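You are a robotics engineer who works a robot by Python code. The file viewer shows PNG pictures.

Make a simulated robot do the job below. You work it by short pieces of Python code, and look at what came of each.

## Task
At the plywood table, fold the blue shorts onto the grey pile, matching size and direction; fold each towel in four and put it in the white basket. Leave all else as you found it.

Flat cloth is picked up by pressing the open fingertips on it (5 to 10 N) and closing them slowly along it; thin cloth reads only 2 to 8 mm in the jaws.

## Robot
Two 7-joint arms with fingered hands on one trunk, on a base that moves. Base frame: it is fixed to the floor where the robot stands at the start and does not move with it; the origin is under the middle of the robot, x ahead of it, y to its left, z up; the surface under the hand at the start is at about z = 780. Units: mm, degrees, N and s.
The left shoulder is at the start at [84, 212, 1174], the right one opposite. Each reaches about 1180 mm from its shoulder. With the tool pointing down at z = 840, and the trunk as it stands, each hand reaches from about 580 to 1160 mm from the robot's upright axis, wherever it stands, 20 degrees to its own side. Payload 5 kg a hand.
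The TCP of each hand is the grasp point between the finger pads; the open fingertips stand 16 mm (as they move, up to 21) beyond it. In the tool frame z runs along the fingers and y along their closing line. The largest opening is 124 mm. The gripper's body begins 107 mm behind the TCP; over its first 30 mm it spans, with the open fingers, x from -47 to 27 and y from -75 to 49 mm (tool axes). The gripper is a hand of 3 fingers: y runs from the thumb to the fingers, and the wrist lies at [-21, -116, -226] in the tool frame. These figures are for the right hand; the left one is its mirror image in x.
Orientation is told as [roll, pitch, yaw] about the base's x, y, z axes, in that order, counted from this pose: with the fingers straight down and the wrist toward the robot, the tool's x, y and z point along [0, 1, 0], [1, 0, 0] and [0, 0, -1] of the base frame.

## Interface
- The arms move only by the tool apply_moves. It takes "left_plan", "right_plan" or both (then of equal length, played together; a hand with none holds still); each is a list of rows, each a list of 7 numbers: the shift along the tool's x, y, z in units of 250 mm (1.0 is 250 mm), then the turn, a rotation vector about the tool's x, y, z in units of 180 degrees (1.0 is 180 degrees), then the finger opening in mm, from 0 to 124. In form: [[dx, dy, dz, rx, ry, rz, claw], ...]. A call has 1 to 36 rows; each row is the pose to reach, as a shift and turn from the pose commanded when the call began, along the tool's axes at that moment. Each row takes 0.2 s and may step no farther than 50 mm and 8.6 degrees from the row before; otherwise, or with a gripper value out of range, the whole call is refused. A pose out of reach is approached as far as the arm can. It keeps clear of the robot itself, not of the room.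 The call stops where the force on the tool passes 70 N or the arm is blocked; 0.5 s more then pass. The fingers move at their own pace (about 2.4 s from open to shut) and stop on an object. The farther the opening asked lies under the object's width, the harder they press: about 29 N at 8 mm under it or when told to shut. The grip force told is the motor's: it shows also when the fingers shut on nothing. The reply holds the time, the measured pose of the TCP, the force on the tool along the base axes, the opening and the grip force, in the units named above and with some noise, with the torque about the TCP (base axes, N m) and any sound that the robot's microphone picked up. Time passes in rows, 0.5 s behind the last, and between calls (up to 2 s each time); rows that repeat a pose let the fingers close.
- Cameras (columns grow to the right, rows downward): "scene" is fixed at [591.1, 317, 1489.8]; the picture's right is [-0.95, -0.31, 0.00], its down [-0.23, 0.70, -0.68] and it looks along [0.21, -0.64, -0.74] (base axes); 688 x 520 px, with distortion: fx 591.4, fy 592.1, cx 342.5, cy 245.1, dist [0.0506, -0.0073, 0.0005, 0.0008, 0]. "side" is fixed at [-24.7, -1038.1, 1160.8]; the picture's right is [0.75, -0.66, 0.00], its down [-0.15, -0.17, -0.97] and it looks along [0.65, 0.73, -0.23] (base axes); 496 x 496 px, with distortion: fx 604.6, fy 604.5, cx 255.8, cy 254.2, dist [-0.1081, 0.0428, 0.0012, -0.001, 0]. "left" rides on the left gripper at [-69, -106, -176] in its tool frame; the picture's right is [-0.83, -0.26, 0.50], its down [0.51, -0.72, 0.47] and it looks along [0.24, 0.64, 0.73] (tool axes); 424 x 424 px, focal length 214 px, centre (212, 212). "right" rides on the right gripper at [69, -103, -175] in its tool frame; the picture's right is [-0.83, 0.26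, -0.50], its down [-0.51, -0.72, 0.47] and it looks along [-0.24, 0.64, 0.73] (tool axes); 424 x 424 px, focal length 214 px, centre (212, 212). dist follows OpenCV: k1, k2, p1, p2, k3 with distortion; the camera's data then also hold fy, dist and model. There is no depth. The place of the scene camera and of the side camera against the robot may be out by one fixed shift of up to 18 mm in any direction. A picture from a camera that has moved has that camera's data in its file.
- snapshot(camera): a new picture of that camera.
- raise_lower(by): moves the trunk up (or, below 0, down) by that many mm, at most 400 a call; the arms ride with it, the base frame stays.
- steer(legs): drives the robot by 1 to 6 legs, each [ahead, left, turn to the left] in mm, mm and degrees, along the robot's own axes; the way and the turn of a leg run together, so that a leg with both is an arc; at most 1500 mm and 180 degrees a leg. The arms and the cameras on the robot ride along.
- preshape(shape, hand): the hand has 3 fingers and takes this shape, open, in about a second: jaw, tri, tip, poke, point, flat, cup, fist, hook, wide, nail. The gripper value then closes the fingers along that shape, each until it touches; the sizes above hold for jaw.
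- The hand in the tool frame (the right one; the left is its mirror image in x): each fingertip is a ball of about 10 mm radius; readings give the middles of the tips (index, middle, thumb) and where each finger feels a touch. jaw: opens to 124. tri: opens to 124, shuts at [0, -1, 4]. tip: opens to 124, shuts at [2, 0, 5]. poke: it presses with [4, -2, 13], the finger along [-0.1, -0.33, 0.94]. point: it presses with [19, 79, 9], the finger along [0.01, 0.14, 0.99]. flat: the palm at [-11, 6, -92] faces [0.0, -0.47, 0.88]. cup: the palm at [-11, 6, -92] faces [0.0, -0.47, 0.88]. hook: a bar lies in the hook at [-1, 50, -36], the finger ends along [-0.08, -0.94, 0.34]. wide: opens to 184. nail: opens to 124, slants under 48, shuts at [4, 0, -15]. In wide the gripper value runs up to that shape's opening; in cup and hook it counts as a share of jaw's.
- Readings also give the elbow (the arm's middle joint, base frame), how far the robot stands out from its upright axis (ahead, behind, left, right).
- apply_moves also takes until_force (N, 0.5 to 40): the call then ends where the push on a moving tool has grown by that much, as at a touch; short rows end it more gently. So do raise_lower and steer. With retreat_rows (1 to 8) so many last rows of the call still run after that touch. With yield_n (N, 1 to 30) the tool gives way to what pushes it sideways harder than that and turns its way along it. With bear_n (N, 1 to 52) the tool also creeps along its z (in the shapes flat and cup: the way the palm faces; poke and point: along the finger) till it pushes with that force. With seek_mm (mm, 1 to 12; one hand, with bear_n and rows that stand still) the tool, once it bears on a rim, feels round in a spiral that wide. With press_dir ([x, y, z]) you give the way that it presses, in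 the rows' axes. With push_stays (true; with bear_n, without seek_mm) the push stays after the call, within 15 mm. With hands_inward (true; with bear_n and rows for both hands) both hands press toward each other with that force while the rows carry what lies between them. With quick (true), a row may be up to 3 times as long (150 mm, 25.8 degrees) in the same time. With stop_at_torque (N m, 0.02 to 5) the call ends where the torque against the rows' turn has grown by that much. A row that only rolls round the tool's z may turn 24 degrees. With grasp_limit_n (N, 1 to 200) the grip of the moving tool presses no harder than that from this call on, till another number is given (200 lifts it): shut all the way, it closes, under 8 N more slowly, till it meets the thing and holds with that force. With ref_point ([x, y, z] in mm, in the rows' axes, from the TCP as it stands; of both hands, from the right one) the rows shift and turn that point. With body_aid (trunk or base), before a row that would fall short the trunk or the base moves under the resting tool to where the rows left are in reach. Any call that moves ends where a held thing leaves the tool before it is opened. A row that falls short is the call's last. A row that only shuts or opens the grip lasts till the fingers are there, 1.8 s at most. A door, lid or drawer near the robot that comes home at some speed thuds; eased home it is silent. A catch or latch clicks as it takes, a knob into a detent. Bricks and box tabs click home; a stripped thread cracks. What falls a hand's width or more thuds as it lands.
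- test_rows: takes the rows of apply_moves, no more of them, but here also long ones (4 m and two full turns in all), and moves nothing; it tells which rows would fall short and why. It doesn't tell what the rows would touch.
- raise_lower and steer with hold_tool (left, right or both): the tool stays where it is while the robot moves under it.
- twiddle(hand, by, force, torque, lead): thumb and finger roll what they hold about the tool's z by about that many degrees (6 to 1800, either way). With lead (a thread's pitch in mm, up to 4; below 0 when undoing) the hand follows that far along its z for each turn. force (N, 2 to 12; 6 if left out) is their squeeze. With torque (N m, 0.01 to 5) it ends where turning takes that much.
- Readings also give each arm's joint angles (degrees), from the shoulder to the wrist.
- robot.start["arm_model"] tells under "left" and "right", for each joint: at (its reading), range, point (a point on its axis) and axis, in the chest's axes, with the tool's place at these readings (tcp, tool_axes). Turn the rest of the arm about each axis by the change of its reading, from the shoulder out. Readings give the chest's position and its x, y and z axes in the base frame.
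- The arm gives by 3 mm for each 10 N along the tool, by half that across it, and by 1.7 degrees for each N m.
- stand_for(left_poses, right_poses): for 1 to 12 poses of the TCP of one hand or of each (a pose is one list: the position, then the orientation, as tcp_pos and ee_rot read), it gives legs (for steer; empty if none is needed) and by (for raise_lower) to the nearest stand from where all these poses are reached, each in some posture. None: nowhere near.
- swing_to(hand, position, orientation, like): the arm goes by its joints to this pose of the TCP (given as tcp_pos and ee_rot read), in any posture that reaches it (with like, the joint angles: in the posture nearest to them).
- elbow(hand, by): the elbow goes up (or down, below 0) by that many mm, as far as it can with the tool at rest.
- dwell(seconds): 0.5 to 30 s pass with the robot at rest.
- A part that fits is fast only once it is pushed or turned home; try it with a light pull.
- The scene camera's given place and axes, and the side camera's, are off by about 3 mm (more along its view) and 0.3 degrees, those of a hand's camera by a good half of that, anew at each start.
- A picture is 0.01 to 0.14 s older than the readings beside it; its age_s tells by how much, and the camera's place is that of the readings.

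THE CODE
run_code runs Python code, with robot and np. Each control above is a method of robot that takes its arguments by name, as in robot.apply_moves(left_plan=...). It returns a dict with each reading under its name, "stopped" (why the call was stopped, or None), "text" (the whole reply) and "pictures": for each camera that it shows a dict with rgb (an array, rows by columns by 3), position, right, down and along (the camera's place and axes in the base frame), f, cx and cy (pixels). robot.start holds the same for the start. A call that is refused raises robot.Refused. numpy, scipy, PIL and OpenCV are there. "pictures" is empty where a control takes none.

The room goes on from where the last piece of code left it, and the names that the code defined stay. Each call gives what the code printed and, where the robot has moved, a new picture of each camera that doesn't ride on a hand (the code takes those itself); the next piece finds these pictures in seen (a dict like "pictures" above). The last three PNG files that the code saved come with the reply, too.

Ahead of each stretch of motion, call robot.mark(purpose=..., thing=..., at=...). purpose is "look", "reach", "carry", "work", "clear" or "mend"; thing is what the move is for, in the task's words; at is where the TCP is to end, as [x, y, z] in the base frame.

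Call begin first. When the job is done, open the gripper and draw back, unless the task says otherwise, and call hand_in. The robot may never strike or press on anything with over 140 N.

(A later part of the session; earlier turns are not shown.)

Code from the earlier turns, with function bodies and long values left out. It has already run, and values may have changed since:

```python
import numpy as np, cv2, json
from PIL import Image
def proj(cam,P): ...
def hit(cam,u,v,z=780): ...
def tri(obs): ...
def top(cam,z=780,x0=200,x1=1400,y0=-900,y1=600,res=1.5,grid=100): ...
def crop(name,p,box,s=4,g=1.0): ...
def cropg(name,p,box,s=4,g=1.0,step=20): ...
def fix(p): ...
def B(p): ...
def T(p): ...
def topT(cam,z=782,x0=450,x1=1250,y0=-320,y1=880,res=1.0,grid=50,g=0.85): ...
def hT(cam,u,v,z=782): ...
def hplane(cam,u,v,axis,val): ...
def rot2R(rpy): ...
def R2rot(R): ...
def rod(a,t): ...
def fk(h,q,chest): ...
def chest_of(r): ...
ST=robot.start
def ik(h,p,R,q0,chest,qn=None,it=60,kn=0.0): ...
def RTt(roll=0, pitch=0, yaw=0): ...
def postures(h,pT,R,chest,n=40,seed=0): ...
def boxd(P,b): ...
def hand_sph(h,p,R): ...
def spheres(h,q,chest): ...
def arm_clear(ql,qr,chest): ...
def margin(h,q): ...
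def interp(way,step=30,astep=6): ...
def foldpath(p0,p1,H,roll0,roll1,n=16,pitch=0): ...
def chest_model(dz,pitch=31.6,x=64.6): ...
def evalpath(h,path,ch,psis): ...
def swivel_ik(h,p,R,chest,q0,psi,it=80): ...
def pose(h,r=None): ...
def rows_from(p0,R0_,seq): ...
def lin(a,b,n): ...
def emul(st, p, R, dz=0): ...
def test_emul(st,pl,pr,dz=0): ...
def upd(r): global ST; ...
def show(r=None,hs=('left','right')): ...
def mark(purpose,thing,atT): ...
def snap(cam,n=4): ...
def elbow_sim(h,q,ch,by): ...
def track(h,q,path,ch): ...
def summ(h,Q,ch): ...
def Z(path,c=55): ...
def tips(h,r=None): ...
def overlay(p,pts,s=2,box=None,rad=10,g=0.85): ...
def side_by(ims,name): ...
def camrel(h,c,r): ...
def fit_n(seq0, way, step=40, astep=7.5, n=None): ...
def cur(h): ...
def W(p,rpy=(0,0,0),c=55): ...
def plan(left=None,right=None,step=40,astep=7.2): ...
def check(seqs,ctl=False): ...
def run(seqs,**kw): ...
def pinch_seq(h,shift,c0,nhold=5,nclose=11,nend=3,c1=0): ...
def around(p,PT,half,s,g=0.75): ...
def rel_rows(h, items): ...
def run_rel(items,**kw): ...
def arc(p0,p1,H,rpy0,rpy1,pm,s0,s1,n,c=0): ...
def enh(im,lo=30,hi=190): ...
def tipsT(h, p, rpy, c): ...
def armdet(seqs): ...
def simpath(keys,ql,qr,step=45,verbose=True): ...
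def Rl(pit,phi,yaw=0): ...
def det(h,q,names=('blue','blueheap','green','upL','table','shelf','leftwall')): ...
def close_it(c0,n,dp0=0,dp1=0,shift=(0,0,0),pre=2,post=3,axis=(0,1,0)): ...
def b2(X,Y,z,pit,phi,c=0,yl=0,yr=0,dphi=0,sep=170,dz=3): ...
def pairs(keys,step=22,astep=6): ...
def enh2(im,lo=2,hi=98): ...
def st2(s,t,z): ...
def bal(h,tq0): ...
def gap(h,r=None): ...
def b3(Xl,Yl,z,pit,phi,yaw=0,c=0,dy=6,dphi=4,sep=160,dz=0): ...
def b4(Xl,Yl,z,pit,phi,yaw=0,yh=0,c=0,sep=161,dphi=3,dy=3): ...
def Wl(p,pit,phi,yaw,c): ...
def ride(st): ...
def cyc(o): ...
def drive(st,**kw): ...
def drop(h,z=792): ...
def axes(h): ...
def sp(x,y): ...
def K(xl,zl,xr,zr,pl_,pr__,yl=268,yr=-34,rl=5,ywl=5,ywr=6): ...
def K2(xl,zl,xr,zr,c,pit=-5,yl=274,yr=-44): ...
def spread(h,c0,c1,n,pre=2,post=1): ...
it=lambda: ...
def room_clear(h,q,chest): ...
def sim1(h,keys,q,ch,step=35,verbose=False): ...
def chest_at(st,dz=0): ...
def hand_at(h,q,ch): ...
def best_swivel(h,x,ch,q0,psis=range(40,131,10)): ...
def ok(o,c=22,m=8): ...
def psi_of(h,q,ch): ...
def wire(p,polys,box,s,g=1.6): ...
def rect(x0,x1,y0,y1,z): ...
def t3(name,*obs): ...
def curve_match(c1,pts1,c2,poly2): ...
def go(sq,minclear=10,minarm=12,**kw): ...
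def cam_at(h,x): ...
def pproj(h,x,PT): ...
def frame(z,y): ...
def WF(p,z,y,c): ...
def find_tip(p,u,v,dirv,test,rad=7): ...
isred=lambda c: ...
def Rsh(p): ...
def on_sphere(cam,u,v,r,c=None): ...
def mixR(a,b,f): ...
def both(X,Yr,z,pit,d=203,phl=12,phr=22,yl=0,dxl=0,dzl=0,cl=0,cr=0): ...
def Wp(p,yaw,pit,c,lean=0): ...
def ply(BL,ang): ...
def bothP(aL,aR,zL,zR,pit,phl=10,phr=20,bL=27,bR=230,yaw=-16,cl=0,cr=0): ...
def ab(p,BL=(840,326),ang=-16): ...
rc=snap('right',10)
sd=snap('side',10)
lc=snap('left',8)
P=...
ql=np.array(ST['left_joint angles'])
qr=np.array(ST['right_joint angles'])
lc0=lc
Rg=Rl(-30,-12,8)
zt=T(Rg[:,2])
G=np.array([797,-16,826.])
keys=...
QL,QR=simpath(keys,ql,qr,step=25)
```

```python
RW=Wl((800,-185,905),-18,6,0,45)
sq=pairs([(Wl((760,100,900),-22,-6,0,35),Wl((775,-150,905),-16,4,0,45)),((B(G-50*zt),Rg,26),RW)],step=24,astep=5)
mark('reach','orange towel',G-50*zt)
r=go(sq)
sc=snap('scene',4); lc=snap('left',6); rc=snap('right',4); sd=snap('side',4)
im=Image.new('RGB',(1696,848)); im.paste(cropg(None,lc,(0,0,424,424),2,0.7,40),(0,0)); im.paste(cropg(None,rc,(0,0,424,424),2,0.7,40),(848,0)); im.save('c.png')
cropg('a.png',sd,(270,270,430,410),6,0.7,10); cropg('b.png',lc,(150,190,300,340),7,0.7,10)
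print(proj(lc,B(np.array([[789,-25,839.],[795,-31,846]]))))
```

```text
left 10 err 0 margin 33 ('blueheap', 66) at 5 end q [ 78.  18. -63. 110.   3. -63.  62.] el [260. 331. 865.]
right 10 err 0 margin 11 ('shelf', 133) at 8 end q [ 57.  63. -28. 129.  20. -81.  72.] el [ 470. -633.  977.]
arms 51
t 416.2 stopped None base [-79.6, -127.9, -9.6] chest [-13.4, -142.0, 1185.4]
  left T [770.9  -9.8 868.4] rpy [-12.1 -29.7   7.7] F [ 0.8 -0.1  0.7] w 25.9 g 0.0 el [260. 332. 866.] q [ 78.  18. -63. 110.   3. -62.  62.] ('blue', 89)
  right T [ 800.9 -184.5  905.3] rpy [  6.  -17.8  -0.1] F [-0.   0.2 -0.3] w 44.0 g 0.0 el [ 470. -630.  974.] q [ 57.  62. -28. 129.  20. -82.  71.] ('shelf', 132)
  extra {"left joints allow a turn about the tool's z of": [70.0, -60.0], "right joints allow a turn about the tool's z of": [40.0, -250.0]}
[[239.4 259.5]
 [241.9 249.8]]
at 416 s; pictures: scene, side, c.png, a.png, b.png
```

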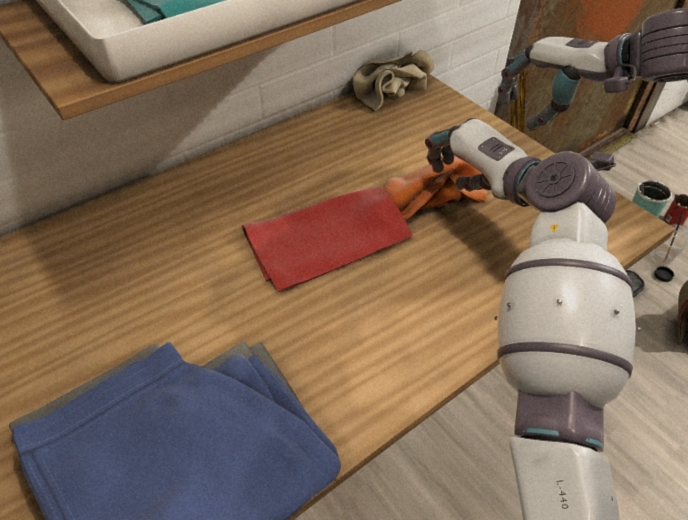

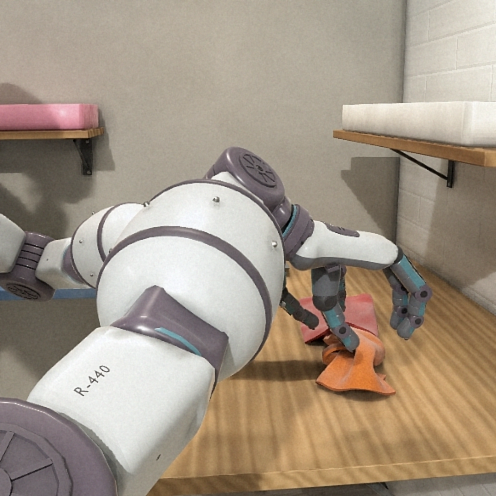

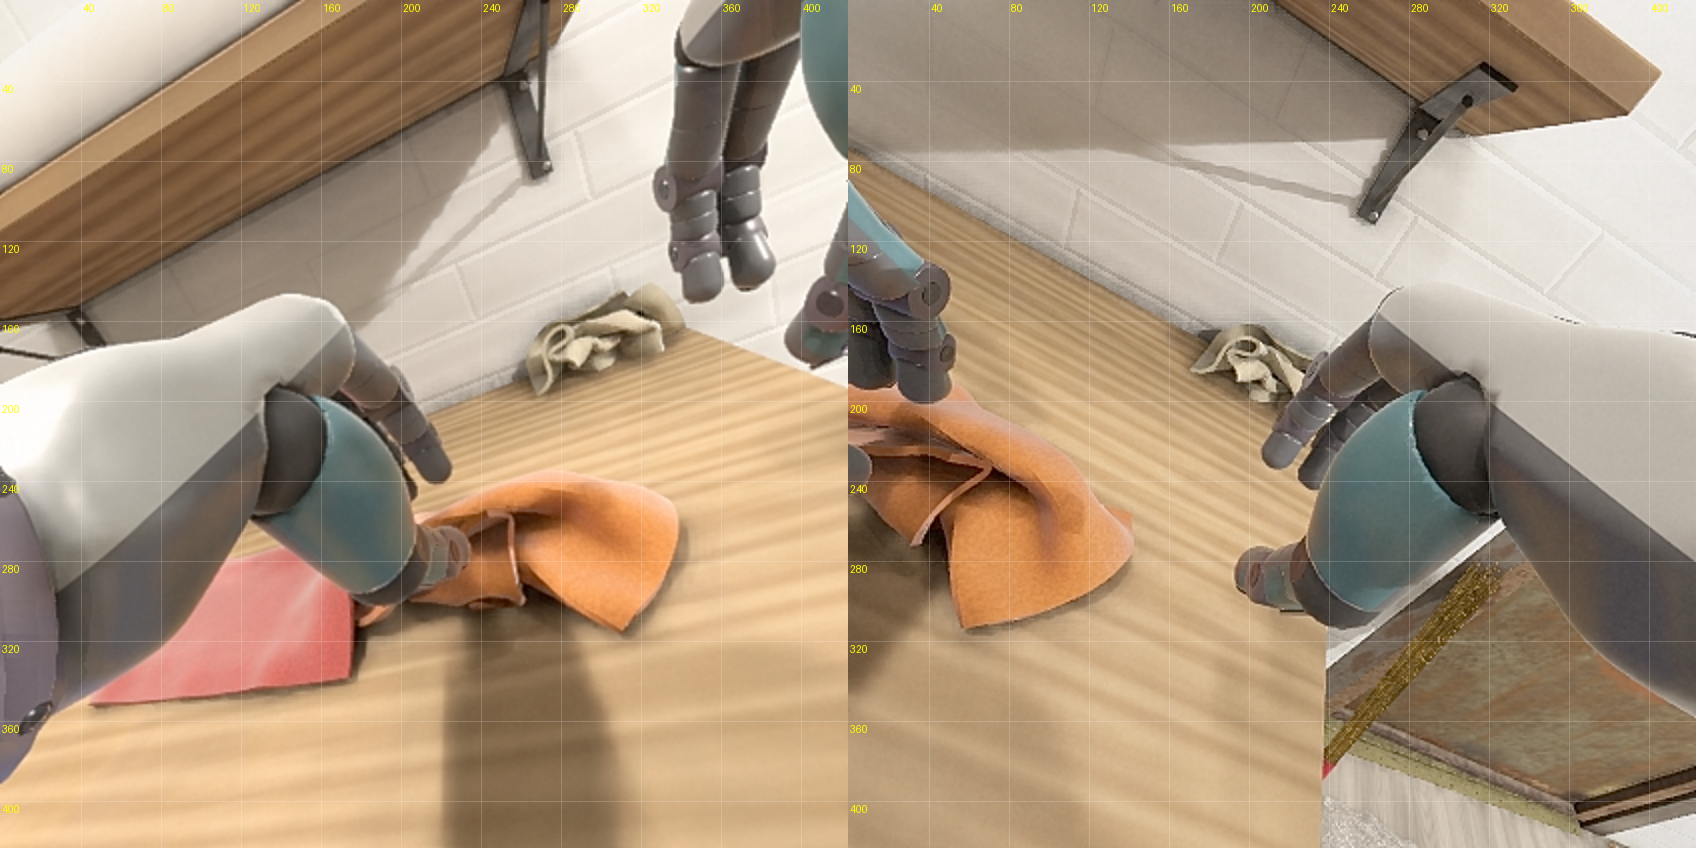

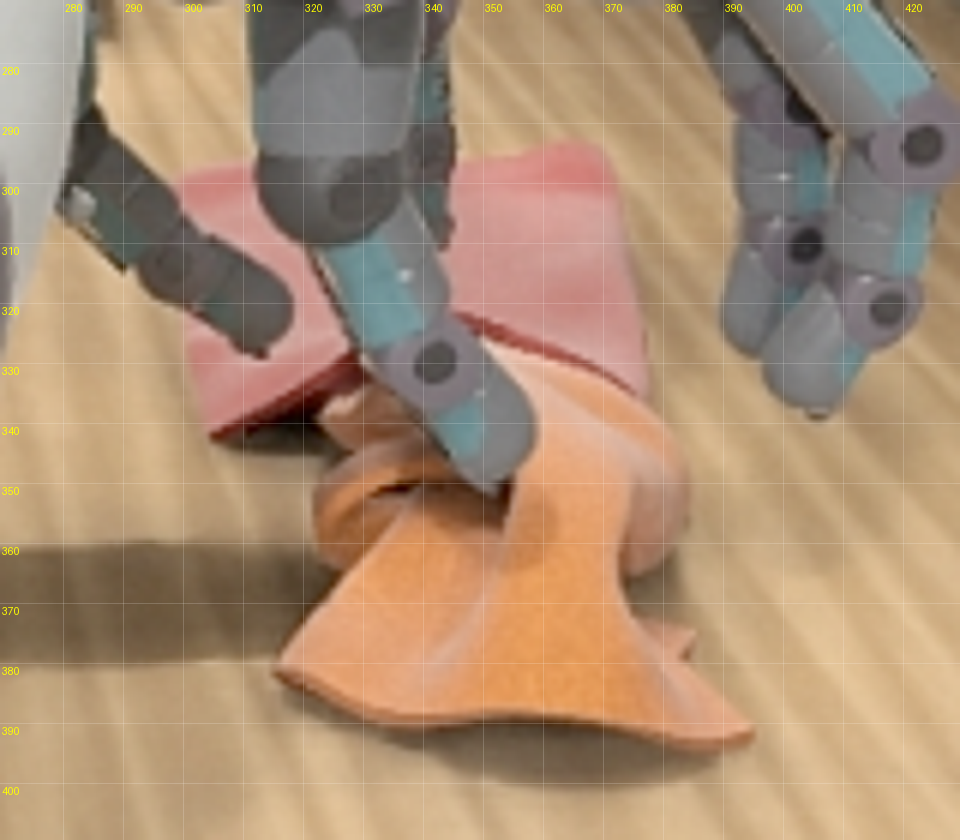

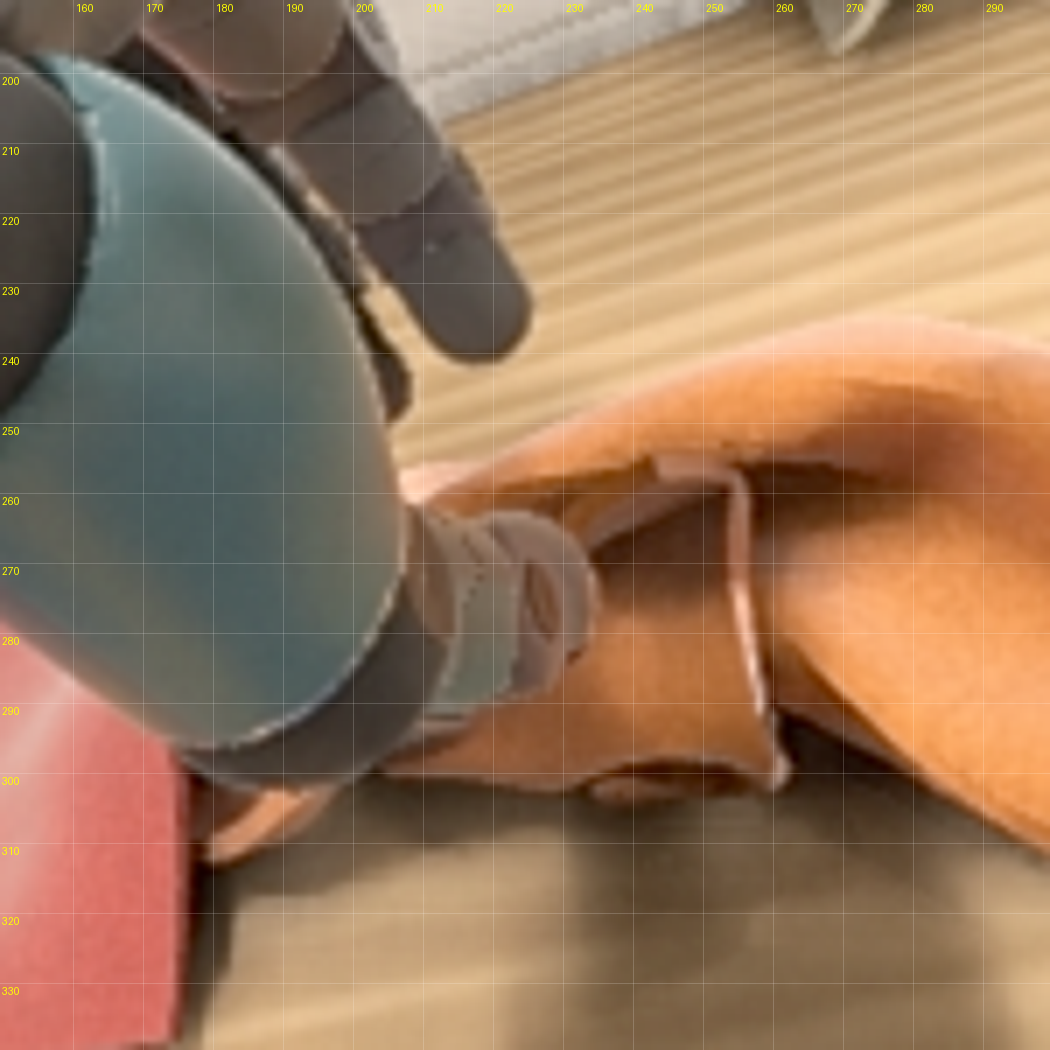

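```python
cropg('a.png',rc,(0,185,150,325),7,0.7,10)
t3('C2 ll',(lc0,406.5,151),(lc,255,257)); t3('C2 ll b',(lc0,402,149.5),(lc,243,256))
t3('front ll',(lc0,391,201),(lc,234,302)); t3('lipstart ll',(lc0,340,229),(lc,180,312))
t3('red corner ll',(lc0,353,248),(lc,174,338))
print('rc proj',proj(rc,B(np.array([[817,-37,822.],[795,-31,846],[771,-31,804],[752,-74,784],[855,-132,790]]))).round())
print(T(tips('left')).round())
```

```text
C2 ll [803. -40. 825.] [[np.float64(-0.3), np.float64(-0.9)], [np.float64(0.1), np.float64(1.0)]]
C2 ll b [797. -29. 836.] [[np.float64(-0.0), np.float64(-0.1)], [np.float64(0.0), np.float64(0.1)]]
front ll [788.   4. 782.] [[np.float64(-0.7), np.float64(-1.2)], [np.float64(0.0), np.float64(1.5)]]
lipstart ll [792.  76. 787.] [[np.float64(-0.3), np.float64(-0.6)], [np.float64(-0.0), np.float64(0.7)]]
red corner ll [765.  83. 778.] [[np.float64(-0.1), np.float64(-0.2)], [np.float64(-0.0), np.float64(0.3)]]
rc proj [[ 69. 233.]
 [ 51. 228.]
 [ 29. 271.]
 [ 56. 315.]
 [150. 261.]]
[[789. -16. 877.]
 [790.   8. 874.]
 [759. -13. 861.]]
at 416 s; pictures: a.png
```

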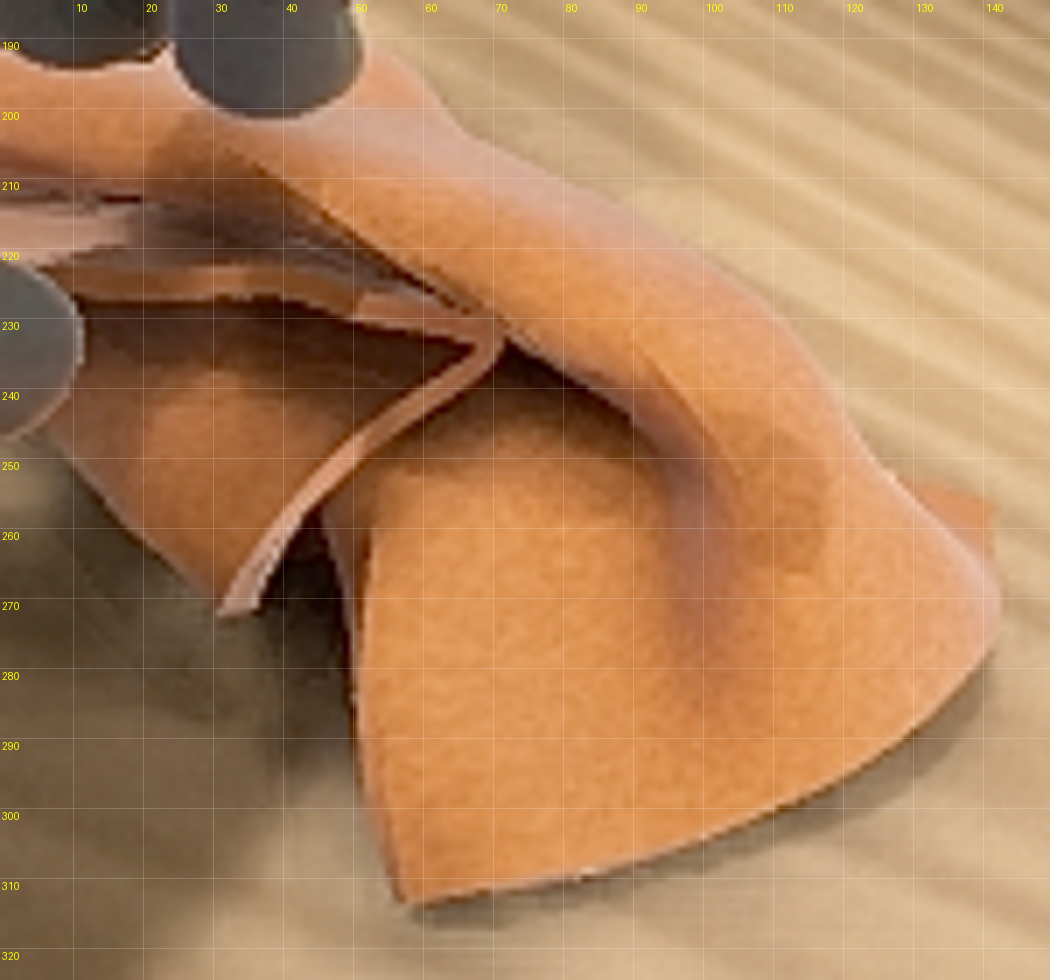

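```python
yt=T(Rg[:,1])
G=np.array([798,-17,825.])-3*yt
sq=plan(left=[(B(G-22*zt),Rg,21),(B(G),Rg,21)],step=11,astep=4)
mark('reach','orange towel',G)
r=go(sq)
lc=snap('left',4); rc=snap('right',4); sc=snap('scene',4)
cropg('a.png',rc,(0,170,150,325),7,0.7,10); cropg('b.png',lc,(160,200,290,320),8,0.7,10); cropg('c.png',sc,(390,130,500,230),9,0.7,10)
print(T(tips('left')).round())
```

```text
left 7 err 0 margin 35 ('table', 71) at 6 end q [ 76.  16. -64. 103.  -1. -57.  63.] el [261. 311. 852.]
arms 53
t 418.1 stopped None base [-79.5, -127.8, -9.6] chest [-13.4, -141.9, 1185.9]
  left T [795.1 -16.4 823.4] rpy [-11.7 -30.1   7.9] F [0.3 0.2 0.6] w 21.5 g 0.1 el [260. 312. 852.] q [ 76.  16. -64. 104.  -1. -58.  63.] ('table', 71)
  extra {"left joints allow a turn about the tool's z of": [250.0, -80.0]}
[[815. -22. 831.]
 [815.   1. 826.]
 [779. -19. 810.]]
at 418 s; pictures: scene, side, a.png, b.png, c.png
```

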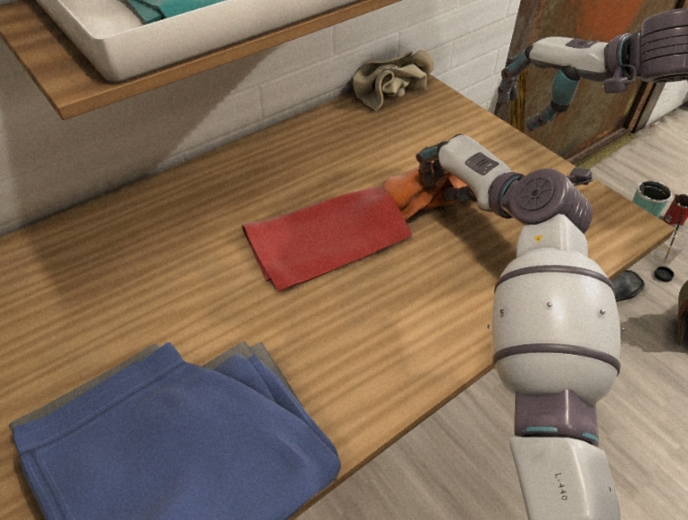

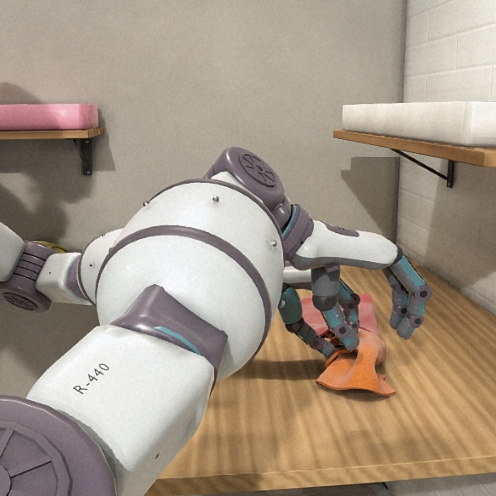

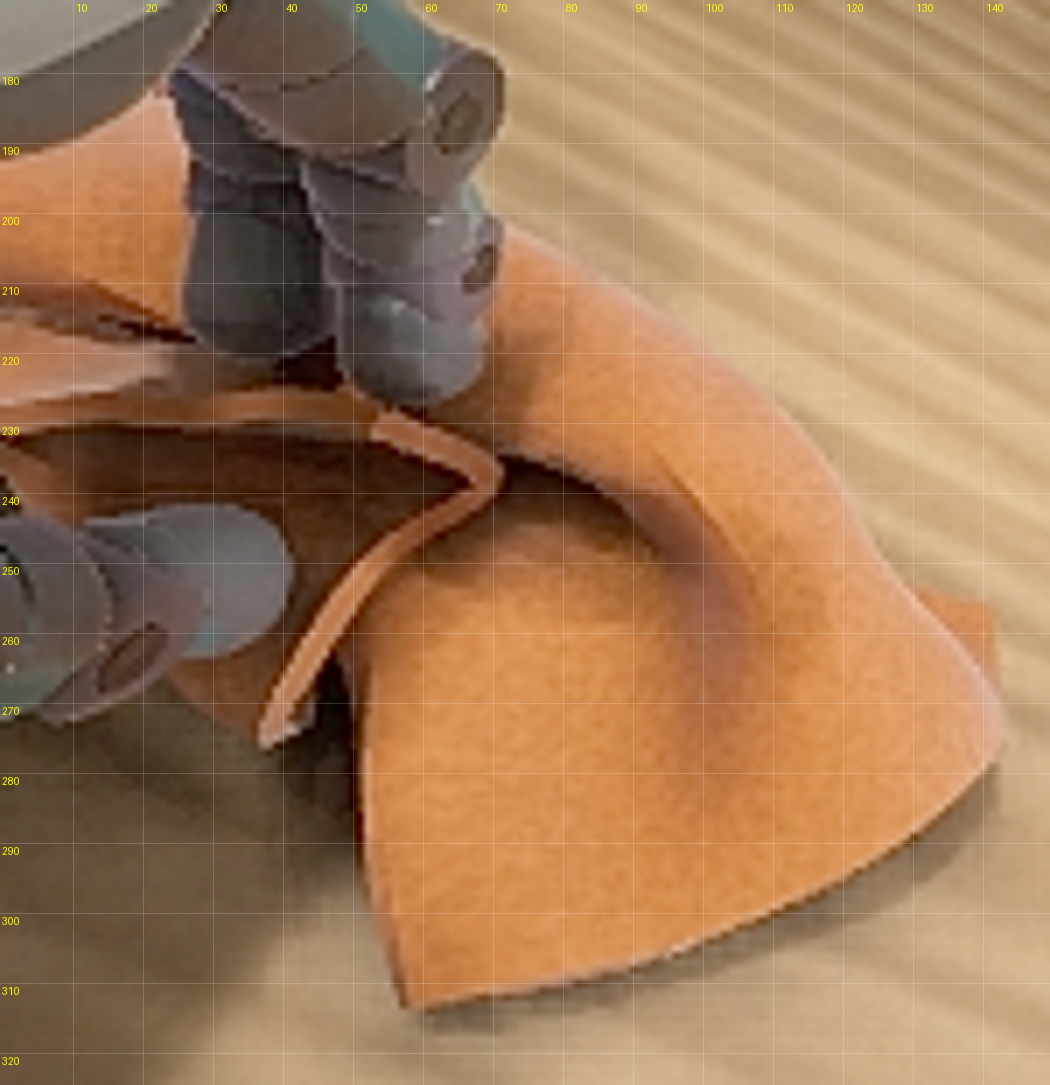

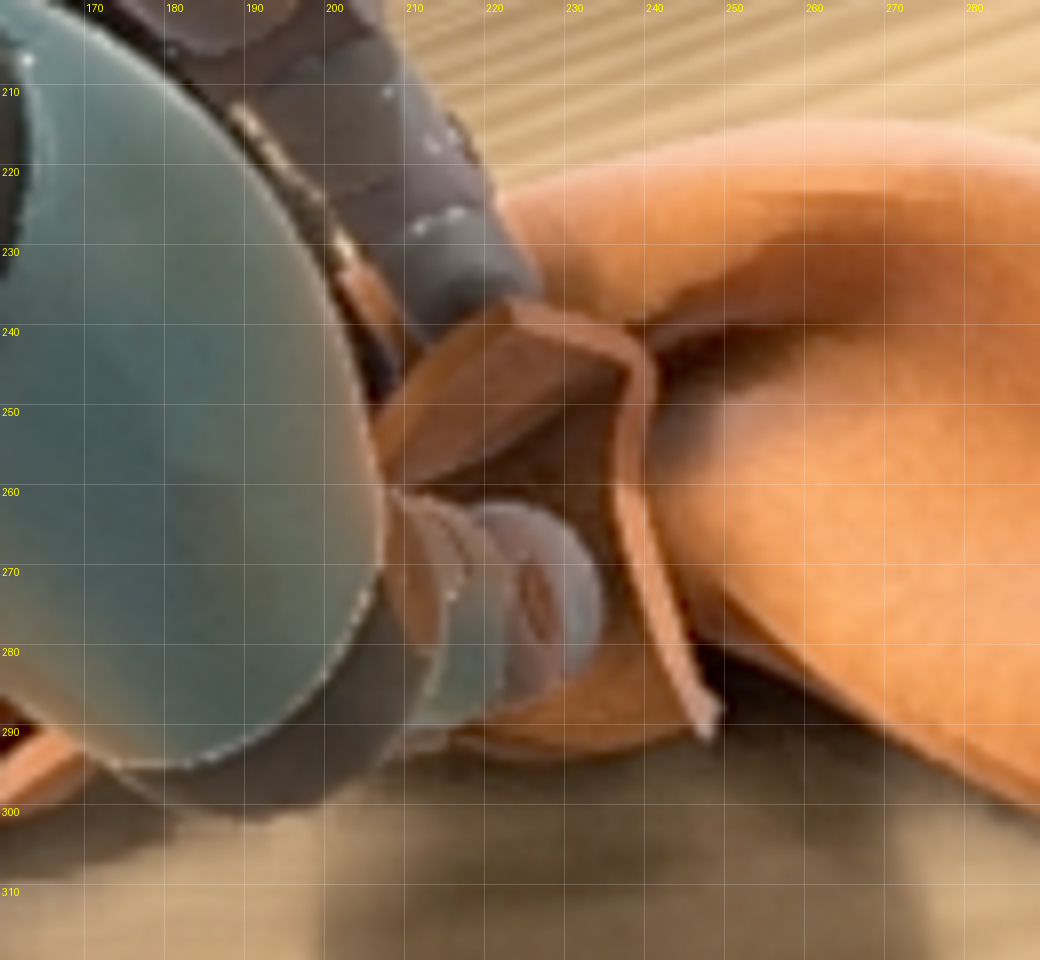

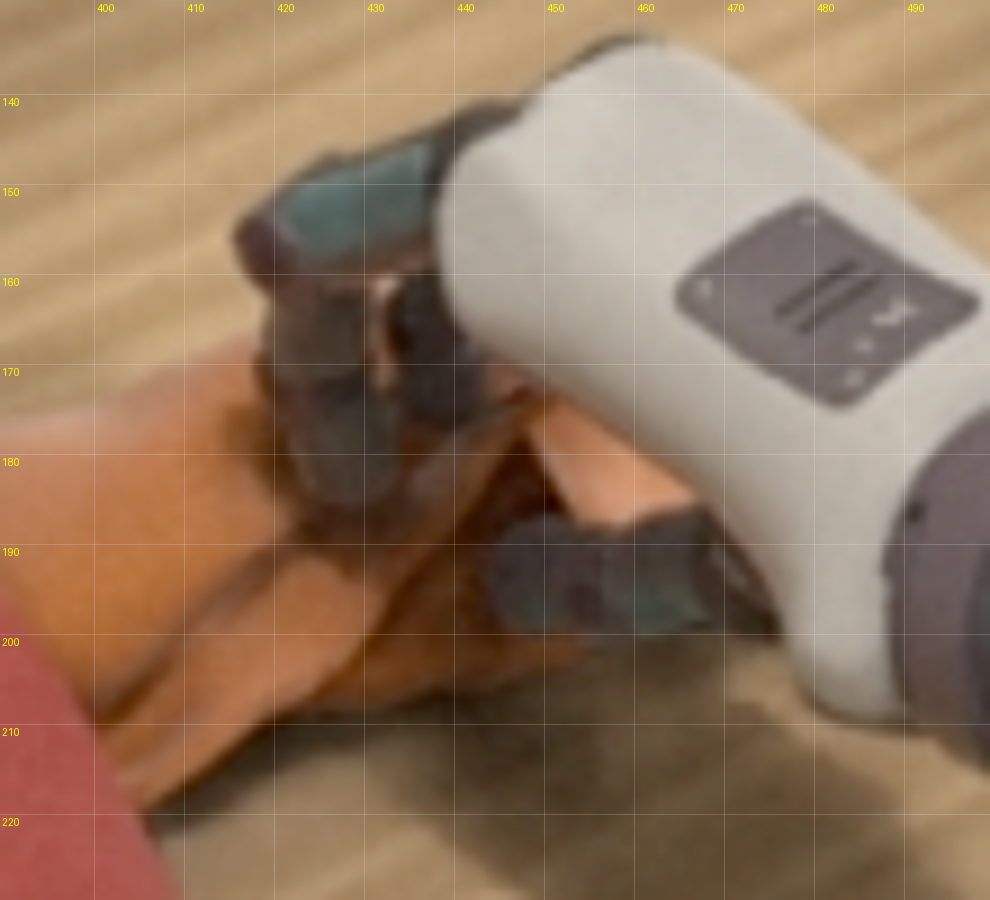

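```python
a=cur('left'); G2=G+6*yt+3*zt+np.array([0,1,0.]); b=(B(G2),Rg,0)
s=lin(a,b,4)+[b]*4
mark('reach','orange towel',G2)
r=run({'left':s}); print(gap('left'))
lc=snap('left',4); rc=snap('right',4)
cropg('a.png',rc,(0,170,150,325),7,0.7,10); cropg('b.png',lc,(160,200,290,320),8,0.7,10)
```

```text
t 420.3 stopped None base [-79.5, -127.8, -9.6] chest [-13.4, -141.9, 1185.8]
  left T [801.8 -15.7 823.4] rpy [-12.1 -30.4   8.1] F [0.7 0.5 0.4] w 3.7 g 29.2 el [263. 308. 852.] q [ 76.  16. -64. 102.  -1. -56.  63.] ('table', 69)
  extra {'left_mean force': [0.58, -0.05, 0.46], 'right_mean force': [0.38, -0.19, -0.46], "left joints allow a turn about the tool's z of": [250.0, -110.0]}
[19.1 13. ]
at 420 s; pictures: scene, side, a.png, b.png
```

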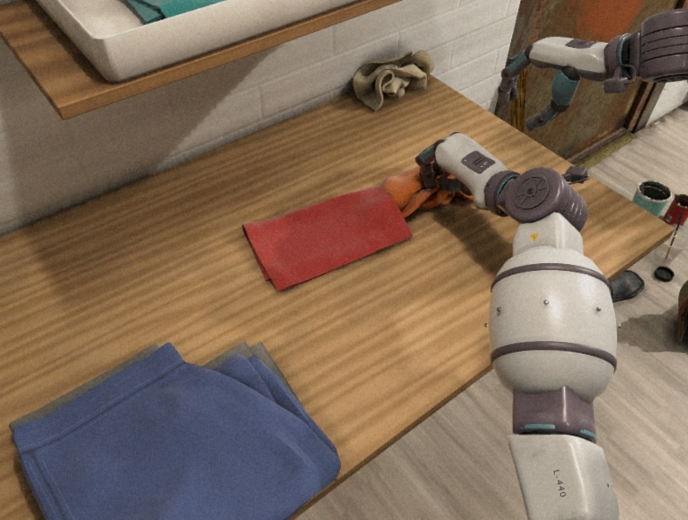

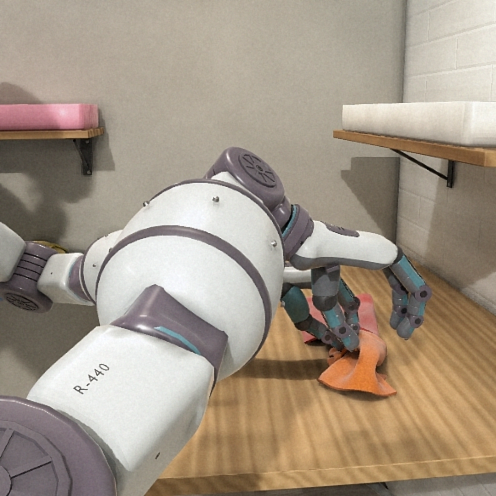

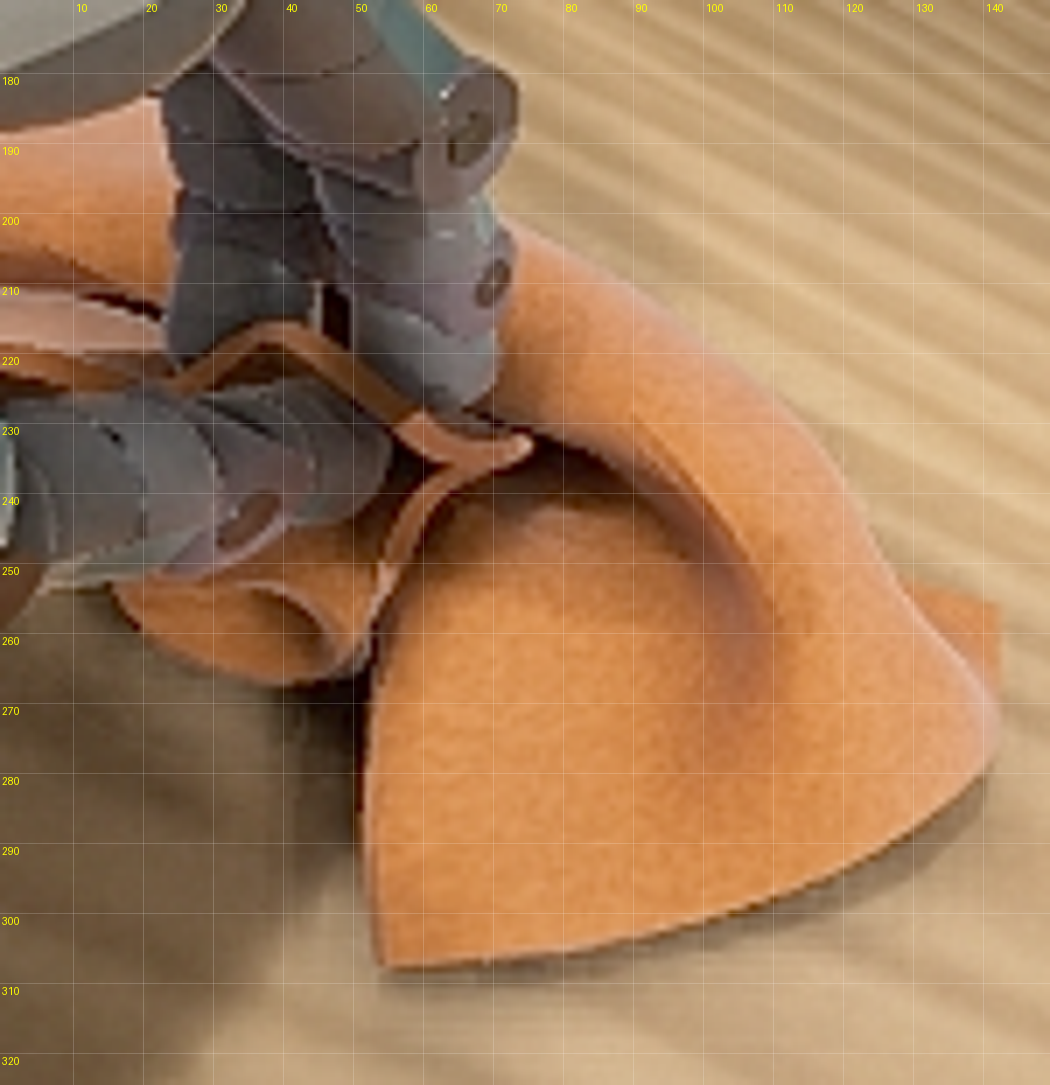

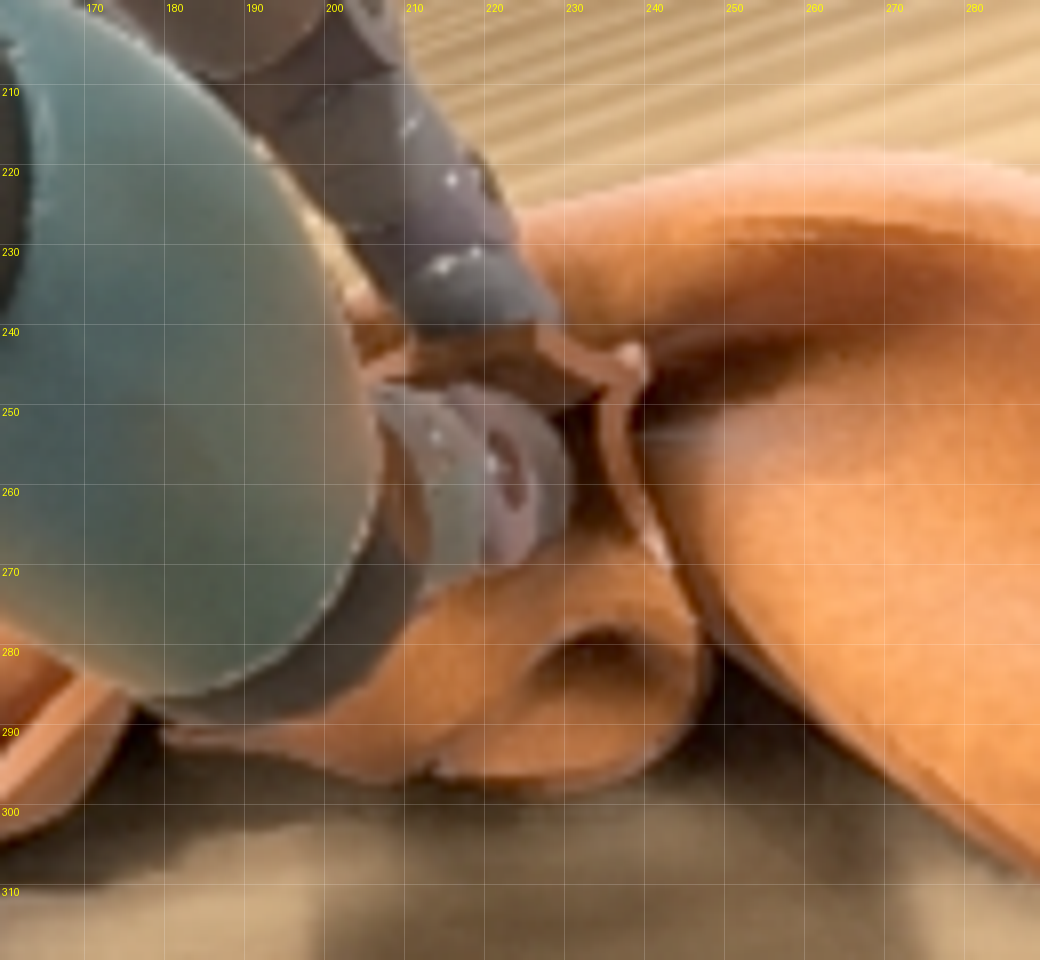

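```python
sq=plan(left=[Wl((785,-5,862),-28,-10,6,0),Wl((745,35,880),-22,-6,0,0)],step=12,astep=4)
mark('work','orange towel',(745,35,880))
r=go(sq); print(gap('left'))
sc=snap('scene',4); lc=snap('left',6); rc=snap('right',6); sd=snap('side',4)
cropg('a.png',rc,(0,150,190,340),6,0.7,10); cropg('b.png',lc,(150,170,390,370),5,0.7,10); cropg('c.png',sd,(270,290,420,410),7,0.7,10)
```

```text
left 11 err 0 margin 32 ('blueheap', 74) at 10 end q [ 84.  24. -63. 112.  19. -65.  53.] el [257. 381. 914.]
arms 49
t 422.9 stopped None base [-79.5, -127.8, -9.7] chest [-13.4, -141.9, 1184.7]
  left T [746.6  34.9 880. ] rpy [ -6.3 -21.9   0.2] F [0.3 0.2 0.3] w 0.0 g 29.2 el [258. 381. 914.] q [ 84.  24. -63. 112.  20. -66.  53.] ('blueheap', 74)
  extra {"left joints allow a turn about the tool's z of": [220.0, -70.0]}
[18.5  8.3]
at 423 s; pictures: scene, side, a.png, b.png, c.png
```

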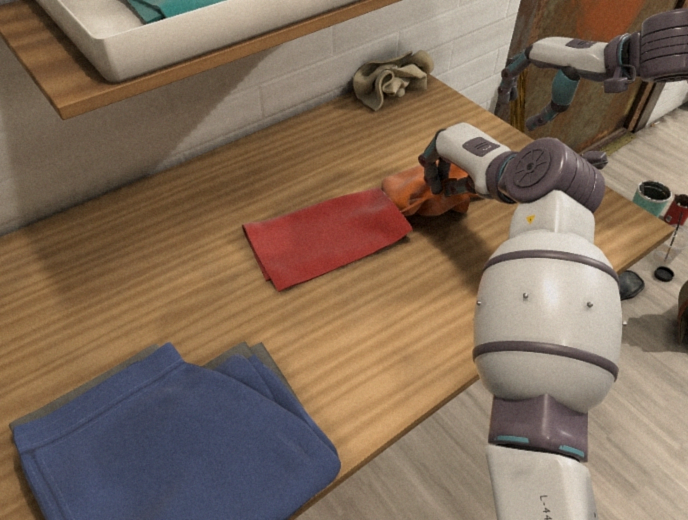

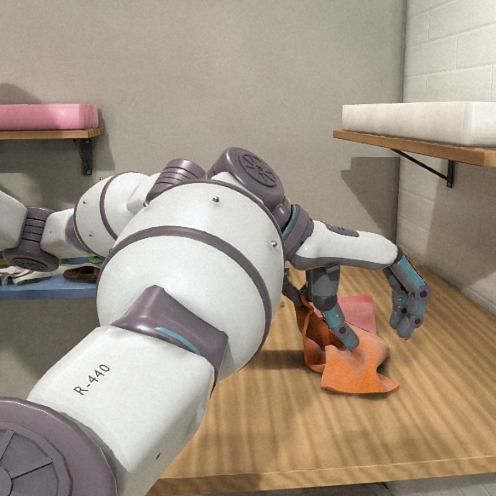

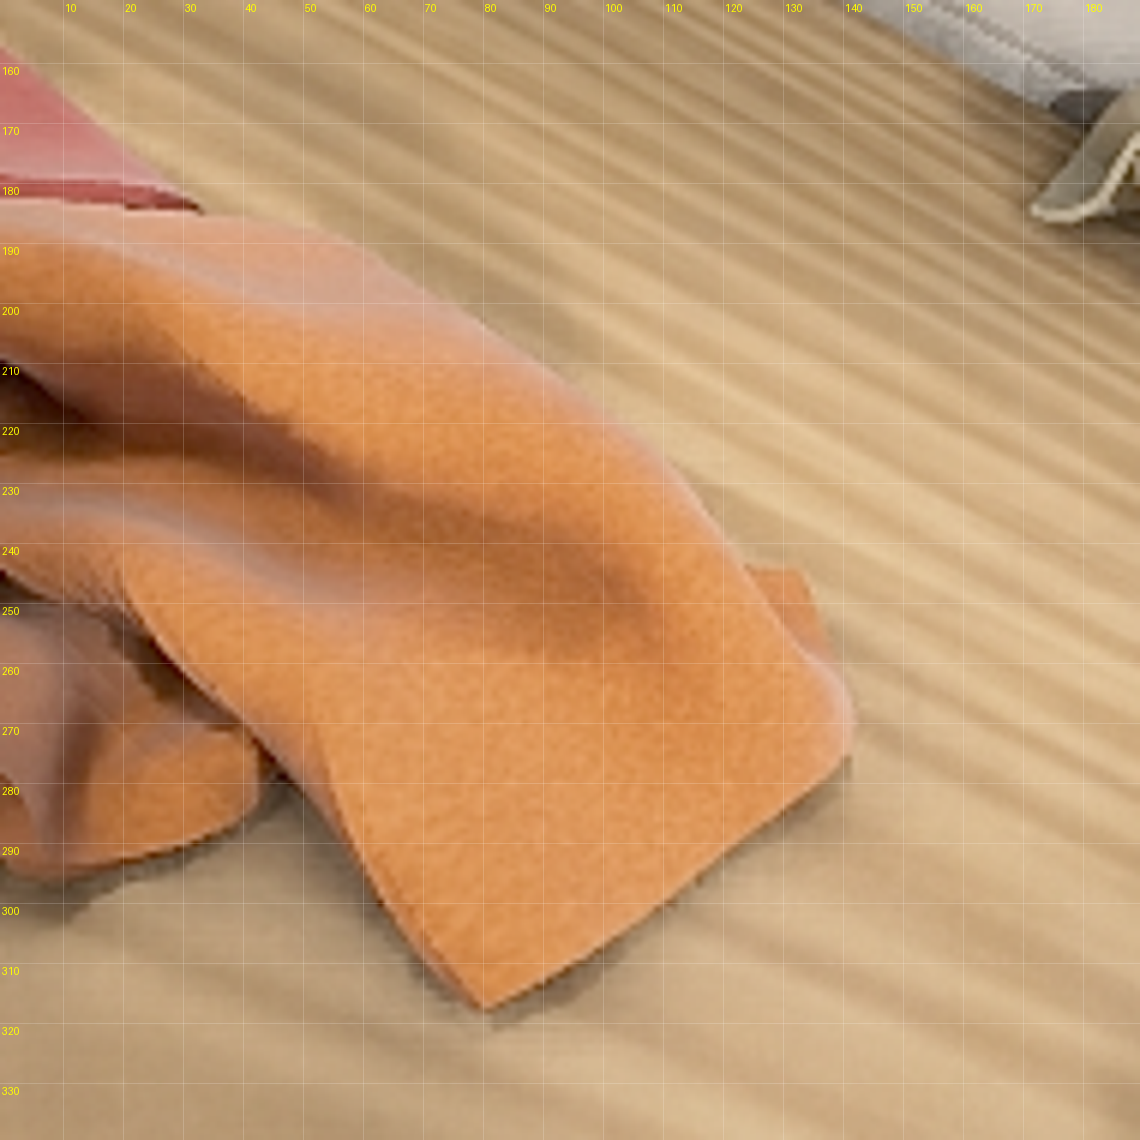

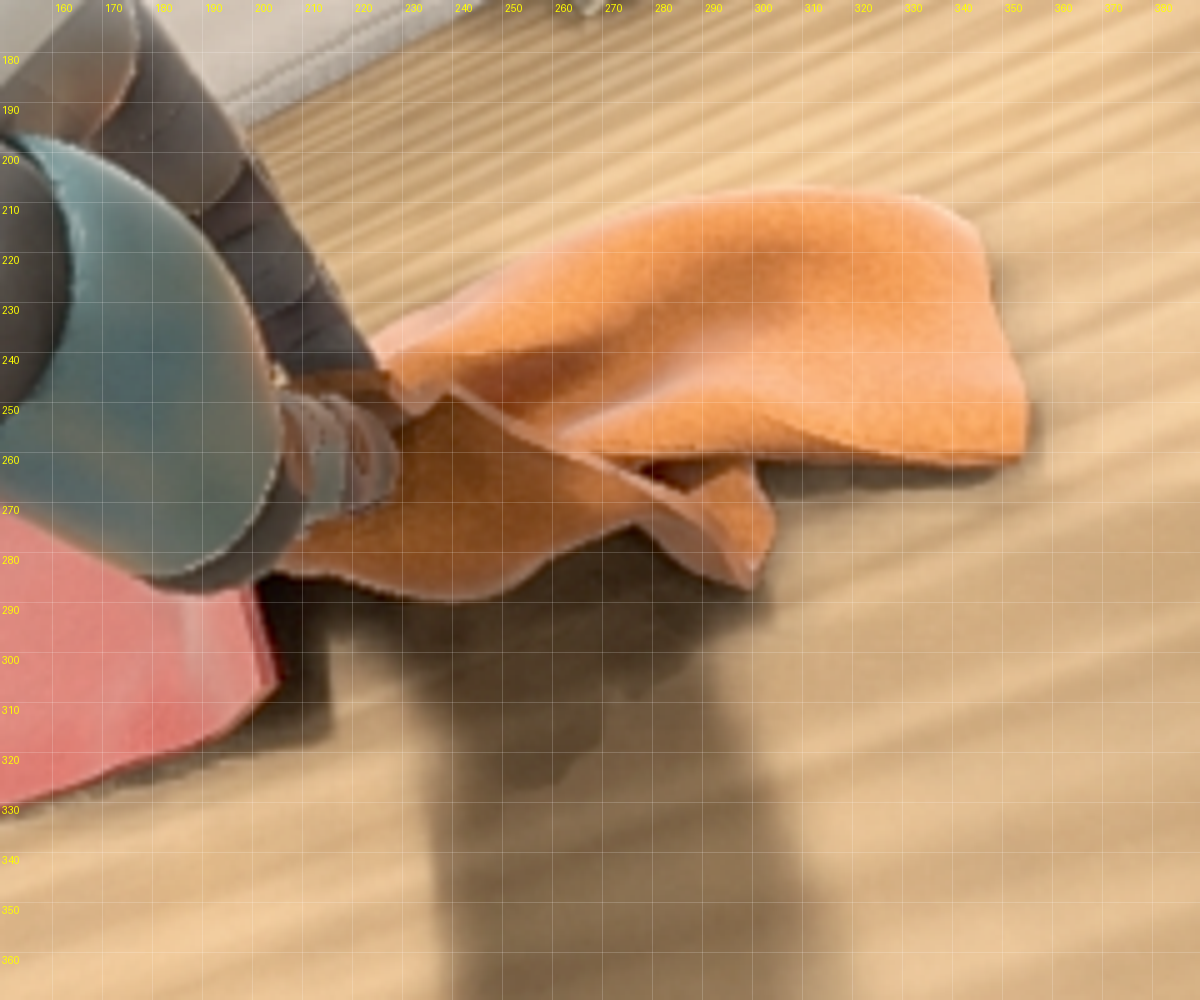

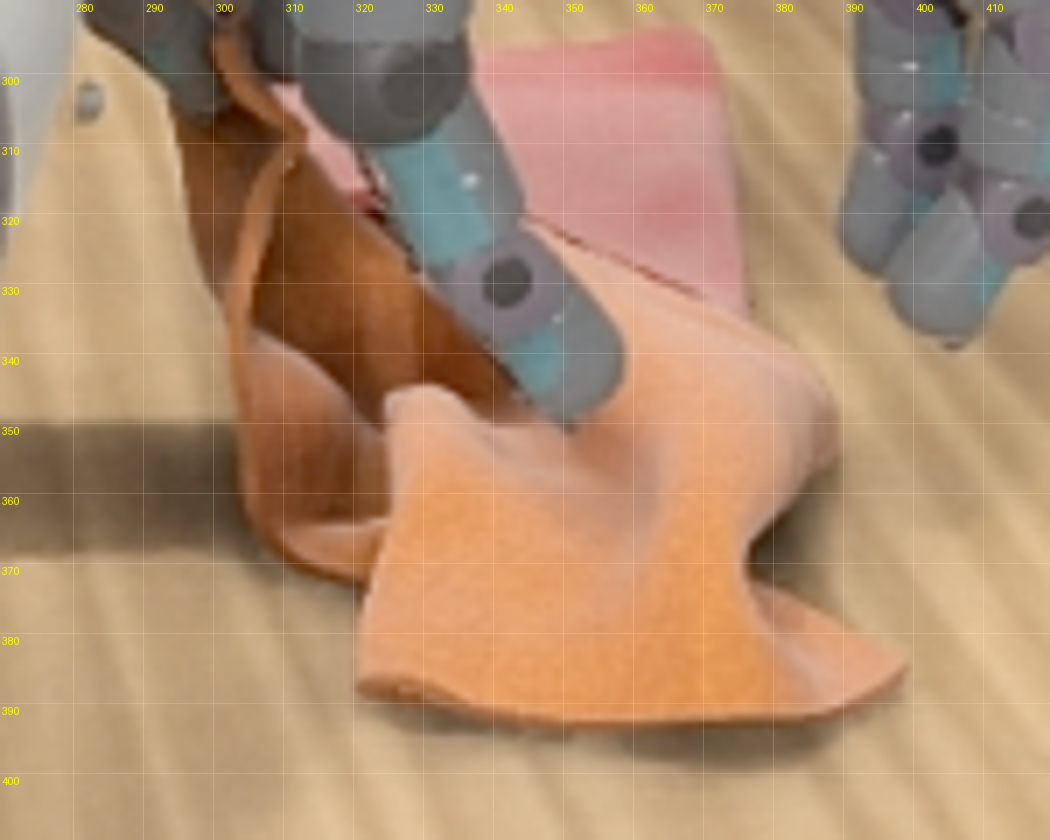

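```python
t3('F',(rc,80,317),(sd,320.5,387.5)); t3('C4',(rc,133,245),(sd,398,384.5)); 
print('right end'); curve_match(rc,[(95,309),(110,299),(125,287),(140,276),(138,260),(135,250)],sd,[(320.5,388),(335,391),(350,393),(370,392.5),(386,392),(398,385)])
print('C4 other edge',hT(rc,124,244,785).round(),hT(sd,376,372,785).round(),hT(sd,387,377,785).round())
cropg('a.png',sc,(370,130,510,240),8,0.7,10)
cropg('b.png',rc,(0,100,424,424),3,0.7,20)
```

```text
F [757. -94. 785.] [[np.float64(-0.5), np.float64(0.7)], [np.float64(0.5), np.float64(-0.2)]]
C4 [872. -99. 785.] [[np.float64(-0.3), np.float64(0.5)], [np.float64(0.5), np.float64(-0.4)]]
right end
(95, 309) [ 771. -102.  784.] 0.1
(110, 299) [ 787. -111.  784.] 0.0
(125, 287) [ 807. -119.  785.] 0.4
(140, 276) [ 826. -129.  790.] 0.1
(138, 260) [ 852. -116.  785.] 0.0
(135, 250) [ 866. -105.  785.] 0.1
C4 other edge [868. -87. 785.] [852. -53. 785.] [863. -72. 785.]
at 423 s; pictures: a.png, b.png
```

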